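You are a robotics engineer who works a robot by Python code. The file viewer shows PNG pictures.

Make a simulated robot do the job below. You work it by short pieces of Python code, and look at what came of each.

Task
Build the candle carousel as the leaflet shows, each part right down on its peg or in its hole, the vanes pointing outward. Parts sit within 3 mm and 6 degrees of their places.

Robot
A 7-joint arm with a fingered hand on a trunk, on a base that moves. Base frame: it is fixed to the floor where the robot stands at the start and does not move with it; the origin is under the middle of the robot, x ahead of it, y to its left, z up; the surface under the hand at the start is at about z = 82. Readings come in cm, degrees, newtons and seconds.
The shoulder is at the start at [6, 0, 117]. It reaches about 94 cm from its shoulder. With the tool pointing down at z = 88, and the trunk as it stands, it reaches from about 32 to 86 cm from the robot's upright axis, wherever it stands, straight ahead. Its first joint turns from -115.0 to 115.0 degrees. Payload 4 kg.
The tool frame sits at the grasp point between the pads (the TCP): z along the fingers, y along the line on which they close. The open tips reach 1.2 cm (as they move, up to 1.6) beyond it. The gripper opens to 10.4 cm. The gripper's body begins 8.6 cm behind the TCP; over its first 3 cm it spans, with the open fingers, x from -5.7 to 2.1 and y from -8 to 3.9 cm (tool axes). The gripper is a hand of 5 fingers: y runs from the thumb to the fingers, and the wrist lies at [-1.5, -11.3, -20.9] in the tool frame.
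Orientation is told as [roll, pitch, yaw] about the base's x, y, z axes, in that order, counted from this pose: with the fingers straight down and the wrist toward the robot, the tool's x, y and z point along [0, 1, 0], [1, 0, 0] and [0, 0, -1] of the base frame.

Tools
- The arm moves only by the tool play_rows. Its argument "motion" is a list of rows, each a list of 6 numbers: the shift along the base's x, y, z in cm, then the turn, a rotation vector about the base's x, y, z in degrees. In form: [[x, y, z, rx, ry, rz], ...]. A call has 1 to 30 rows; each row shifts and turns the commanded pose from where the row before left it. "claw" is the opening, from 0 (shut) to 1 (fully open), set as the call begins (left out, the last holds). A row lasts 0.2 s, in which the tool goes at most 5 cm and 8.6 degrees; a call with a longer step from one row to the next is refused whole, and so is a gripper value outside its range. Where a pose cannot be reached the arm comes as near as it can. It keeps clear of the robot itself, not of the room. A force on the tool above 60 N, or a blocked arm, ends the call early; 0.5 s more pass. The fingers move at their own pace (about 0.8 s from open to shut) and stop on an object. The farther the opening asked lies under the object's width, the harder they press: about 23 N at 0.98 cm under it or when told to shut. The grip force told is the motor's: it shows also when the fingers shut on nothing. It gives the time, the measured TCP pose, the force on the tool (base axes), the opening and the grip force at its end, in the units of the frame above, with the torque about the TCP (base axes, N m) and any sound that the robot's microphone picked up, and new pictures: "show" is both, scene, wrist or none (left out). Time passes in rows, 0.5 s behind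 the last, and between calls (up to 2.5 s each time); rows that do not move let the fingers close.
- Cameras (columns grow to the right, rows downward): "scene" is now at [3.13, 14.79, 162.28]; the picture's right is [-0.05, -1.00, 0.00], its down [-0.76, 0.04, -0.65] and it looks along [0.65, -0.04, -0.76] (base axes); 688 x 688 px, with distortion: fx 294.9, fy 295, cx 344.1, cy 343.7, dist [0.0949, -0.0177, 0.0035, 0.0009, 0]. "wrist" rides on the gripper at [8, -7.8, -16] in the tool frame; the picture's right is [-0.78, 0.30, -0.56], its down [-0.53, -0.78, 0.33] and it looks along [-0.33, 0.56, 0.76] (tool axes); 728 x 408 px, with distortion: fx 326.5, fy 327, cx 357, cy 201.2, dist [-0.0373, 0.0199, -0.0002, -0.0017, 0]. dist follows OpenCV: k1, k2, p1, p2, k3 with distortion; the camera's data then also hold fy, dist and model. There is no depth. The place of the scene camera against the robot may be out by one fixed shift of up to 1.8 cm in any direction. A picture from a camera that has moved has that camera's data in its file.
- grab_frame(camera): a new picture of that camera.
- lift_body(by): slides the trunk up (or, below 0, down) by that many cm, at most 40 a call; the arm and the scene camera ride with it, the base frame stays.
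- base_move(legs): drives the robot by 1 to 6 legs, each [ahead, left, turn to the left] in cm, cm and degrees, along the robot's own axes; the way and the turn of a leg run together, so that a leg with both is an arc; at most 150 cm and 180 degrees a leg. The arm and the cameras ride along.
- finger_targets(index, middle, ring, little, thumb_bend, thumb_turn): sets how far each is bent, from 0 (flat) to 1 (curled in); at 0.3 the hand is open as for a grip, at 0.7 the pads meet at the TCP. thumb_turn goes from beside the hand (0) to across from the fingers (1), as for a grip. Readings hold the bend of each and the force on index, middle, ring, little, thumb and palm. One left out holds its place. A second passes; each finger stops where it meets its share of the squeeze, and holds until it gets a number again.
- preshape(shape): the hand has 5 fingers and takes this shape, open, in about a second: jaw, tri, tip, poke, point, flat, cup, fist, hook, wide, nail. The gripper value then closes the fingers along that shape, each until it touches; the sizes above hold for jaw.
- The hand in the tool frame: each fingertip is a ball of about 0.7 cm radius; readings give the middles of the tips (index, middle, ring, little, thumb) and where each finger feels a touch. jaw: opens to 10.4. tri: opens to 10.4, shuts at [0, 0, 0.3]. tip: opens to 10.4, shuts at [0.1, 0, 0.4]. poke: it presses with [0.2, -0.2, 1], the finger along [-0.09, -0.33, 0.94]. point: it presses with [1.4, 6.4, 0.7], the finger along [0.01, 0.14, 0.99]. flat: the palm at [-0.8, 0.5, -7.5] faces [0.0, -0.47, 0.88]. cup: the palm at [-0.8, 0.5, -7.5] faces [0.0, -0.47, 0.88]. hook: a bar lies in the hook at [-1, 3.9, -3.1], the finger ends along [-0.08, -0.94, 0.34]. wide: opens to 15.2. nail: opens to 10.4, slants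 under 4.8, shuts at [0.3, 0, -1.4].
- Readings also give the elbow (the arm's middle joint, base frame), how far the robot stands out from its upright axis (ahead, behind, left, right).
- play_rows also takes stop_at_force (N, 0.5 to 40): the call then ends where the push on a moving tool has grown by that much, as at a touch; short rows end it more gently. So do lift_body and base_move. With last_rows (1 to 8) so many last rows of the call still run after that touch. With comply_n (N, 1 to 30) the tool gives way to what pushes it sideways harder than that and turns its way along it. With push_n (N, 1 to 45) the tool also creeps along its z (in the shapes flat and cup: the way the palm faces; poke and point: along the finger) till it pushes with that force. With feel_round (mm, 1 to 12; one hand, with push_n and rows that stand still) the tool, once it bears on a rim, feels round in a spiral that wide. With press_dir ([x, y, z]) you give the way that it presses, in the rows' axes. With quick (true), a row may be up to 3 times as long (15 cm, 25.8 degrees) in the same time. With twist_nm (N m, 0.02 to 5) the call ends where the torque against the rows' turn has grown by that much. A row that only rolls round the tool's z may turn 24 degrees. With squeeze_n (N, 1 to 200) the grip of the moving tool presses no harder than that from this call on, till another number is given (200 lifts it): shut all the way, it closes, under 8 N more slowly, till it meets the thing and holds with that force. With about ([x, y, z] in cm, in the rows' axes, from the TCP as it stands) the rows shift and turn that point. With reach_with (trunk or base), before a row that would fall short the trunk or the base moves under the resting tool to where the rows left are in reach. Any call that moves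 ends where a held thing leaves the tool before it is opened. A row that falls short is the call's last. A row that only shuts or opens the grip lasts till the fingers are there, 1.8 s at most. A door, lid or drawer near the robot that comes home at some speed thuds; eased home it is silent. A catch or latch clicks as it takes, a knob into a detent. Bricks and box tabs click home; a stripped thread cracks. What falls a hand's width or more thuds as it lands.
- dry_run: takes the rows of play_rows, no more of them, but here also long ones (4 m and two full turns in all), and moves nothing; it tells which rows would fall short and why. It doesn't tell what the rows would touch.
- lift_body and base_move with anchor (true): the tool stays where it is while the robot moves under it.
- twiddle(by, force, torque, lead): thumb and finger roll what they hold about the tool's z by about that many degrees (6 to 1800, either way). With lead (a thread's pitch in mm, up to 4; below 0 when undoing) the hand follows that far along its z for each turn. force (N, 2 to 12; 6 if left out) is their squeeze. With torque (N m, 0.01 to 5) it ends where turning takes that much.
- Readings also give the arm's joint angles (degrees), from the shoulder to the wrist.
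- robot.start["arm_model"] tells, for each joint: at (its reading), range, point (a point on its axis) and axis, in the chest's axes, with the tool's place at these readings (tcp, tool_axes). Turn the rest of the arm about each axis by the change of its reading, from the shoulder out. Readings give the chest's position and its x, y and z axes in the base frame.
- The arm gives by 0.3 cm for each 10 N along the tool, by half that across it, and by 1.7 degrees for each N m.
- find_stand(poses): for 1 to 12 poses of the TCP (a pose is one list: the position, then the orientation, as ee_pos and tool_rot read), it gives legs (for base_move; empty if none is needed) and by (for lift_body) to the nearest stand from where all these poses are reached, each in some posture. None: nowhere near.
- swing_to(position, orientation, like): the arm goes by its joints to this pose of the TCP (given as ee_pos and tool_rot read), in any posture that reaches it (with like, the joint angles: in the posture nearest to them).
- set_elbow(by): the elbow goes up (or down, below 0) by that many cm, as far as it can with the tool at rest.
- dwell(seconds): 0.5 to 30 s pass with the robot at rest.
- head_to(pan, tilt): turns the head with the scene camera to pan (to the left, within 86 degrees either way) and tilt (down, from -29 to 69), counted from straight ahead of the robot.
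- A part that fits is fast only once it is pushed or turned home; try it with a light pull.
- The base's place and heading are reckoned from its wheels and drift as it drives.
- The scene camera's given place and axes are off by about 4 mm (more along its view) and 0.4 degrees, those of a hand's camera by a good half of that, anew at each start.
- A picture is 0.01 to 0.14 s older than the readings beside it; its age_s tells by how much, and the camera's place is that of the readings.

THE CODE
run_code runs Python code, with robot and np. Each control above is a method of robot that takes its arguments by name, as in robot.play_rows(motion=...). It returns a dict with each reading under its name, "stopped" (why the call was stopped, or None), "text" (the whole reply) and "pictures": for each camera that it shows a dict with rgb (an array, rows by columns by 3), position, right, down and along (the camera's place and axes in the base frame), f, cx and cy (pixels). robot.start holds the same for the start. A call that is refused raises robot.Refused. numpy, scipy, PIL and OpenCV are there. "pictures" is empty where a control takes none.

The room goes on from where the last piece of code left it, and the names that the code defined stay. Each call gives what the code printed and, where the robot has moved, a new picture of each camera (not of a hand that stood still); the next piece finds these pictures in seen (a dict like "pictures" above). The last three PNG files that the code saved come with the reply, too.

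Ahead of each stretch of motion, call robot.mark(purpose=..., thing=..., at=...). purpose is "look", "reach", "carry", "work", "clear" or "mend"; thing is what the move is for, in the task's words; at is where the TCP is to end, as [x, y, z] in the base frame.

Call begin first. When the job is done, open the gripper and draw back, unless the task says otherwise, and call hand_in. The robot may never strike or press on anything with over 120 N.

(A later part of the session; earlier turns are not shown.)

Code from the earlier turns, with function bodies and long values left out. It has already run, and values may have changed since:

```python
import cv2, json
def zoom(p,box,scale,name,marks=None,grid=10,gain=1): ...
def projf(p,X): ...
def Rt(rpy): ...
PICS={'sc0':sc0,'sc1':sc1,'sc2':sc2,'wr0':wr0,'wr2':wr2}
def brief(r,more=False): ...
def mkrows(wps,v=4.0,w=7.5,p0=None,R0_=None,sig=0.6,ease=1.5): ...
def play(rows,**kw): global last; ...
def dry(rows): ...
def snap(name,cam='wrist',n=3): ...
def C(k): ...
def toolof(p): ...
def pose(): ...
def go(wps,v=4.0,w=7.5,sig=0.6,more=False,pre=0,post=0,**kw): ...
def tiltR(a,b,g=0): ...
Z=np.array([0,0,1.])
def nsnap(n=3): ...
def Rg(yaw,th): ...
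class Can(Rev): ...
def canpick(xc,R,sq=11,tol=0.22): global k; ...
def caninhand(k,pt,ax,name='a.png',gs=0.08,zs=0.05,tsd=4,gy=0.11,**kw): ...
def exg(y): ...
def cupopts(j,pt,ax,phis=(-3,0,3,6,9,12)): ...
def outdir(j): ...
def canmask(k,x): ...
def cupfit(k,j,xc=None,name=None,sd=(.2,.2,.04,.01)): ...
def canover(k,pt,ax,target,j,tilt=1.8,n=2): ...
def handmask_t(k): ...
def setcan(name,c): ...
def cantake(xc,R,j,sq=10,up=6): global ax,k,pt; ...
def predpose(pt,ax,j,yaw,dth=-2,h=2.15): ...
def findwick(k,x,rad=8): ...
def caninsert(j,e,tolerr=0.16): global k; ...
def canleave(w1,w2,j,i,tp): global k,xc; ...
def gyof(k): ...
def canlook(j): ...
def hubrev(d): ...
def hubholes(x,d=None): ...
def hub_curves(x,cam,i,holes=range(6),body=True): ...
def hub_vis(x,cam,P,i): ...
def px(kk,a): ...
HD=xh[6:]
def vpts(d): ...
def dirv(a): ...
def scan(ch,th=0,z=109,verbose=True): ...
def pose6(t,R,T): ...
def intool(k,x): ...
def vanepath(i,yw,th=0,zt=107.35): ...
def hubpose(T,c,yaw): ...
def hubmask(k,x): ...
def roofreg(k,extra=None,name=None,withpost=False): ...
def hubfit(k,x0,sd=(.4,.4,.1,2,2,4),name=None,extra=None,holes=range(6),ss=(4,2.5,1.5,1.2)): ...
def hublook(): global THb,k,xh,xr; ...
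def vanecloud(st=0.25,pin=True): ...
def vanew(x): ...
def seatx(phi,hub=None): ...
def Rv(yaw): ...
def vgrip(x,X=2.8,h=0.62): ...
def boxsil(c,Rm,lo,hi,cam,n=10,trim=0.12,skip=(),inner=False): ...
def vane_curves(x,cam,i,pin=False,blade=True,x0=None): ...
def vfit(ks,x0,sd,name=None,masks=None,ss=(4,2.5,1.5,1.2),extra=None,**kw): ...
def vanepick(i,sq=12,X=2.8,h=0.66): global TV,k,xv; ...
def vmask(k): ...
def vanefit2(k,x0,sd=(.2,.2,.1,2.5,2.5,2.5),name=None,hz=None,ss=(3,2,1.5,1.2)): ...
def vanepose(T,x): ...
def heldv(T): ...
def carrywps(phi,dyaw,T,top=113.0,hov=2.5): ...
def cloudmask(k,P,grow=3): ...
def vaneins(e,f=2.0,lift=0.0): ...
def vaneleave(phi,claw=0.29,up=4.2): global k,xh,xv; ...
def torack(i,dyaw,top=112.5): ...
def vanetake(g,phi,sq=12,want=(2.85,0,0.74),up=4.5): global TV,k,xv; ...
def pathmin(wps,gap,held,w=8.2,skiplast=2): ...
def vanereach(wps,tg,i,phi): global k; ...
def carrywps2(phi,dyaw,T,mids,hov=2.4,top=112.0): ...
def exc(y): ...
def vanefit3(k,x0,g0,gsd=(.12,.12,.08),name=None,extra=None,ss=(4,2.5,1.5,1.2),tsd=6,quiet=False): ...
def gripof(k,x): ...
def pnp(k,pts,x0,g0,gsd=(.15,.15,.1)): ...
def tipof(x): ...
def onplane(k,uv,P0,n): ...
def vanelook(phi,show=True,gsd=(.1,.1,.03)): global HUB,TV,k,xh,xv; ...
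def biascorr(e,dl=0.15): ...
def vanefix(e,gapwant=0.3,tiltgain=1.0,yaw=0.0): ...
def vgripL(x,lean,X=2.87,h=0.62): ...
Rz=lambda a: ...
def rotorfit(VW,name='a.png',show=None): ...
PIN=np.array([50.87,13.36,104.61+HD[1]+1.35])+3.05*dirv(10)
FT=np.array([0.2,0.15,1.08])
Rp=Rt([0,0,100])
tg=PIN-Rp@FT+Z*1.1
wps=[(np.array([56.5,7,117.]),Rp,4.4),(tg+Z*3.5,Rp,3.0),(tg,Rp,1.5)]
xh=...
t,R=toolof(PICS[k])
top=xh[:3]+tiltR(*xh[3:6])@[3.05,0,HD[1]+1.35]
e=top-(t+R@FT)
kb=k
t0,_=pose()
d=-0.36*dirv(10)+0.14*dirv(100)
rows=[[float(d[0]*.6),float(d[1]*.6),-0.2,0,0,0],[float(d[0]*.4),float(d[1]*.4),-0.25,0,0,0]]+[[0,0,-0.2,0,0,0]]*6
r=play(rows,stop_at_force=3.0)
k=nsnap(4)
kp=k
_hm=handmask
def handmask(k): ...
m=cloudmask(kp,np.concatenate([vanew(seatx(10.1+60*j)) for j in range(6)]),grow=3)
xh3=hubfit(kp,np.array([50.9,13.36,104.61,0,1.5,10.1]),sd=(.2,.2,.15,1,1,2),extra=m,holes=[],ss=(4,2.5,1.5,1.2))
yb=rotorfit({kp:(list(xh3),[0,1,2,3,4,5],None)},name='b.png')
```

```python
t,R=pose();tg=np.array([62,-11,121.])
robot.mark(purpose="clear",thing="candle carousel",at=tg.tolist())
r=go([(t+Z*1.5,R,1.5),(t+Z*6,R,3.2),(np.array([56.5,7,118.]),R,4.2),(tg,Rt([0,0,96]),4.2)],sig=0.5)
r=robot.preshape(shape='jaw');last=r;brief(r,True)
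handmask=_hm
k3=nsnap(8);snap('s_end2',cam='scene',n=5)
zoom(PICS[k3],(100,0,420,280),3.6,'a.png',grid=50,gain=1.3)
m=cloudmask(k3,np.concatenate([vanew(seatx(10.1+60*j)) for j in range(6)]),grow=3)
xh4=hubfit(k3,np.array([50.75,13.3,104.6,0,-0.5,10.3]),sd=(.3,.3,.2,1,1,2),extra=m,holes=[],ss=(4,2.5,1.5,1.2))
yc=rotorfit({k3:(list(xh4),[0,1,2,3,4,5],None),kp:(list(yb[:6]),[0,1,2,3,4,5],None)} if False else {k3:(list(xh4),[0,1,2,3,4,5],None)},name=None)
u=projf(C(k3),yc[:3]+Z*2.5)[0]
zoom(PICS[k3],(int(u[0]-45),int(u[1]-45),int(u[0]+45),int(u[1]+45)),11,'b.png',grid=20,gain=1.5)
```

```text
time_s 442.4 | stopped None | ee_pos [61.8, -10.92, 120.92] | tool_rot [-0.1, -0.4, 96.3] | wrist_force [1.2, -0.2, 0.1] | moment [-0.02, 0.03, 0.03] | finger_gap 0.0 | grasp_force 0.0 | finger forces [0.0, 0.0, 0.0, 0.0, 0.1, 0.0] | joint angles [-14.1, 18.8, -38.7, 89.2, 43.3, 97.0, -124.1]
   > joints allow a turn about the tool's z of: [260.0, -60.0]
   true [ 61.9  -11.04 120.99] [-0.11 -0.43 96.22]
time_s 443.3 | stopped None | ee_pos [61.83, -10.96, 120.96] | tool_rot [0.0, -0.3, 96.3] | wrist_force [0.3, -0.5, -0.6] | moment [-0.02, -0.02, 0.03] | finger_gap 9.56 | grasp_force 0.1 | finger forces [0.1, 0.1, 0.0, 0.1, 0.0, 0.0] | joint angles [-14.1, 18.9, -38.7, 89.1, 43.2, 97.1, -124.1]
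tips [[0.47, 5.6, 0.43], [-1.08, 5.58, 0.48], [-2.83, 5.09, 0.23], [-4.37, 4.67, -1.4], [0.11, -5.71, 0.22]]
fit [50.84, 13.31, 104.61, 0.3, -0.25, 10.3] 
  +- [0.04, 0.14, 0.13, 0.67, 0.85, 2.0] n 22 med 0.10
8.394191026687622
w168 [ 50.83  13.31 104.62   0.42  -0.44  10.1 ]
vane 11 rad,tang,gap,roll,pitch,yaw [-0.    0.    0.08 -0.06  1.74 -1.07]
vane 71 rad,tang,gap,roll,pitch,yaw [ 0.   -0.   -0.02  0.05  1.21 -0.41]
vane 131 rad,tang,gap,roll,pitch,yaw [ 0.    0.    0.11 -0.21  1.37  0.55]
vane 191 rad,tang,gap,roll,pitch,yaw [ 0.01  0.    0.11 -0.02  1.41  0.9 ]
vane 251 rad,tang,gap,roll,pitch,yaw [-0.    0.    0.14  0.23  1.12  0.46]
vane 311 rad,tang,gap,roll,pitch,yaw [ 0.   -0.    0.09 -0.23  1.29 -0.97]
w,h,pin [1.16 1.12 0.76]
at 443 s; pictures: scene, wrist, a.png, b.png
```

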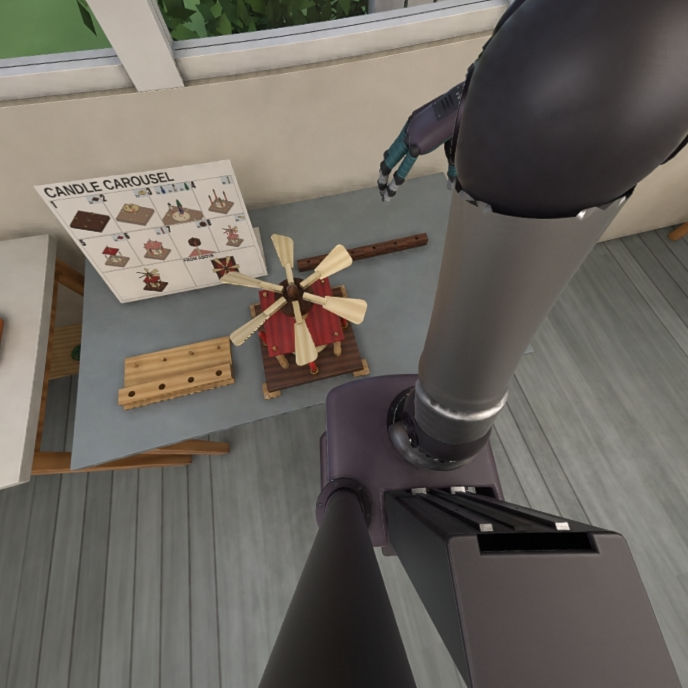

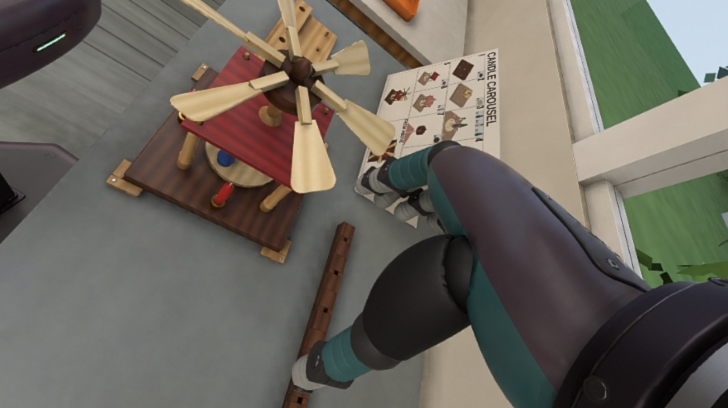

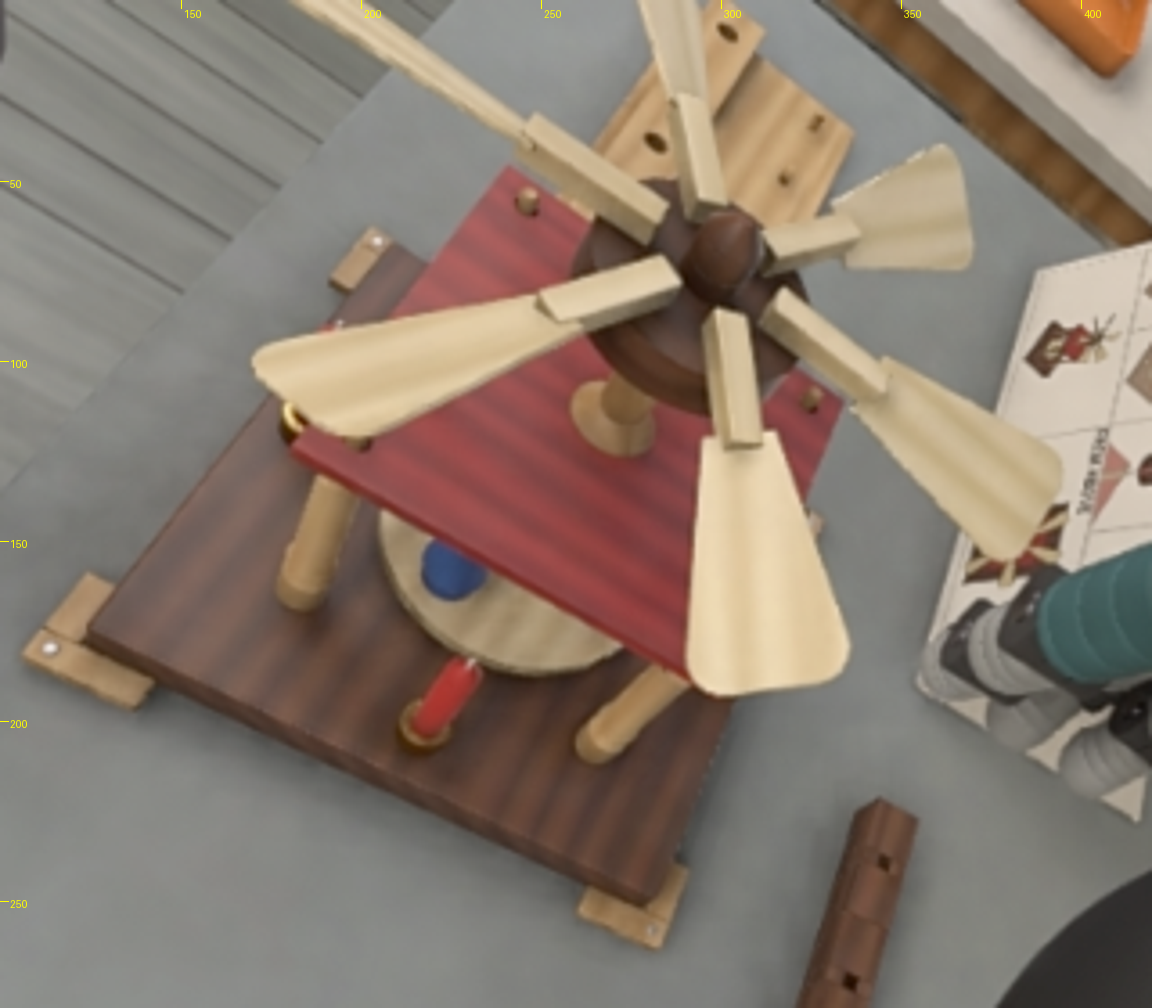

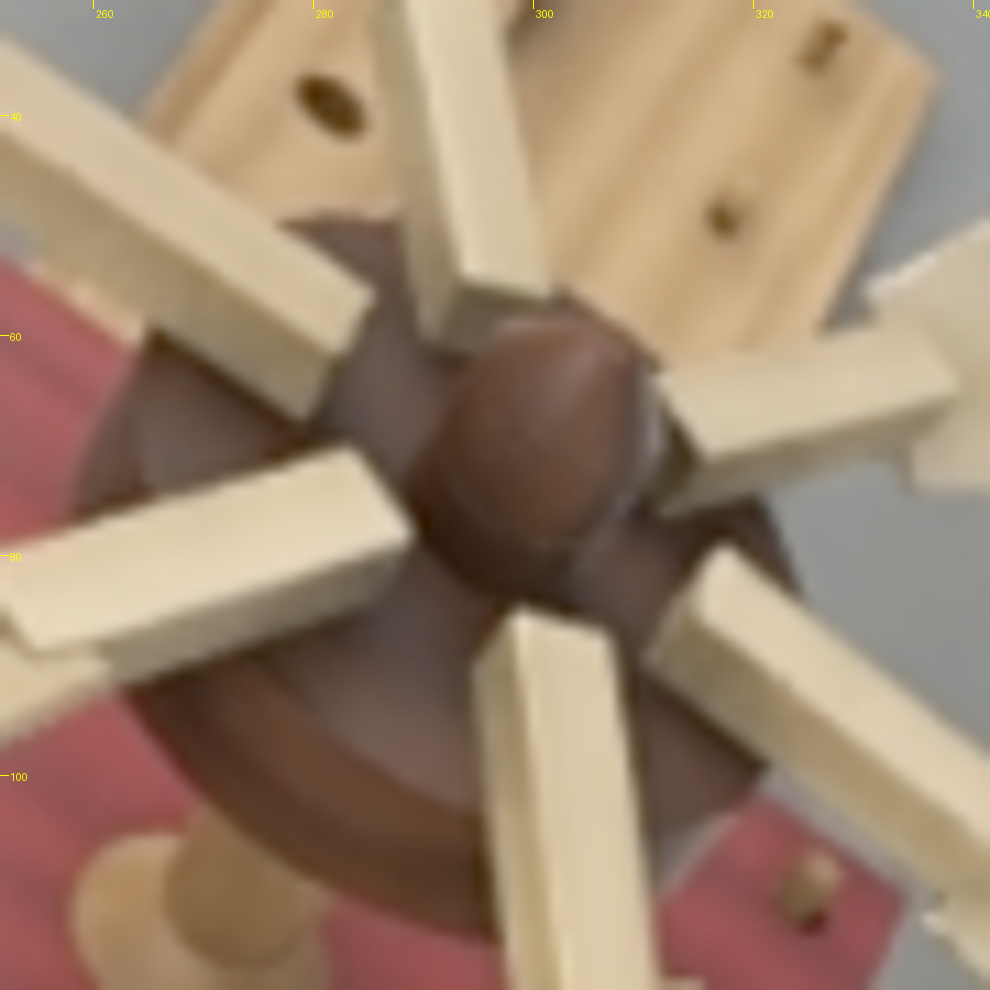

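Request:
hand_in()

```text
Handed in.
```

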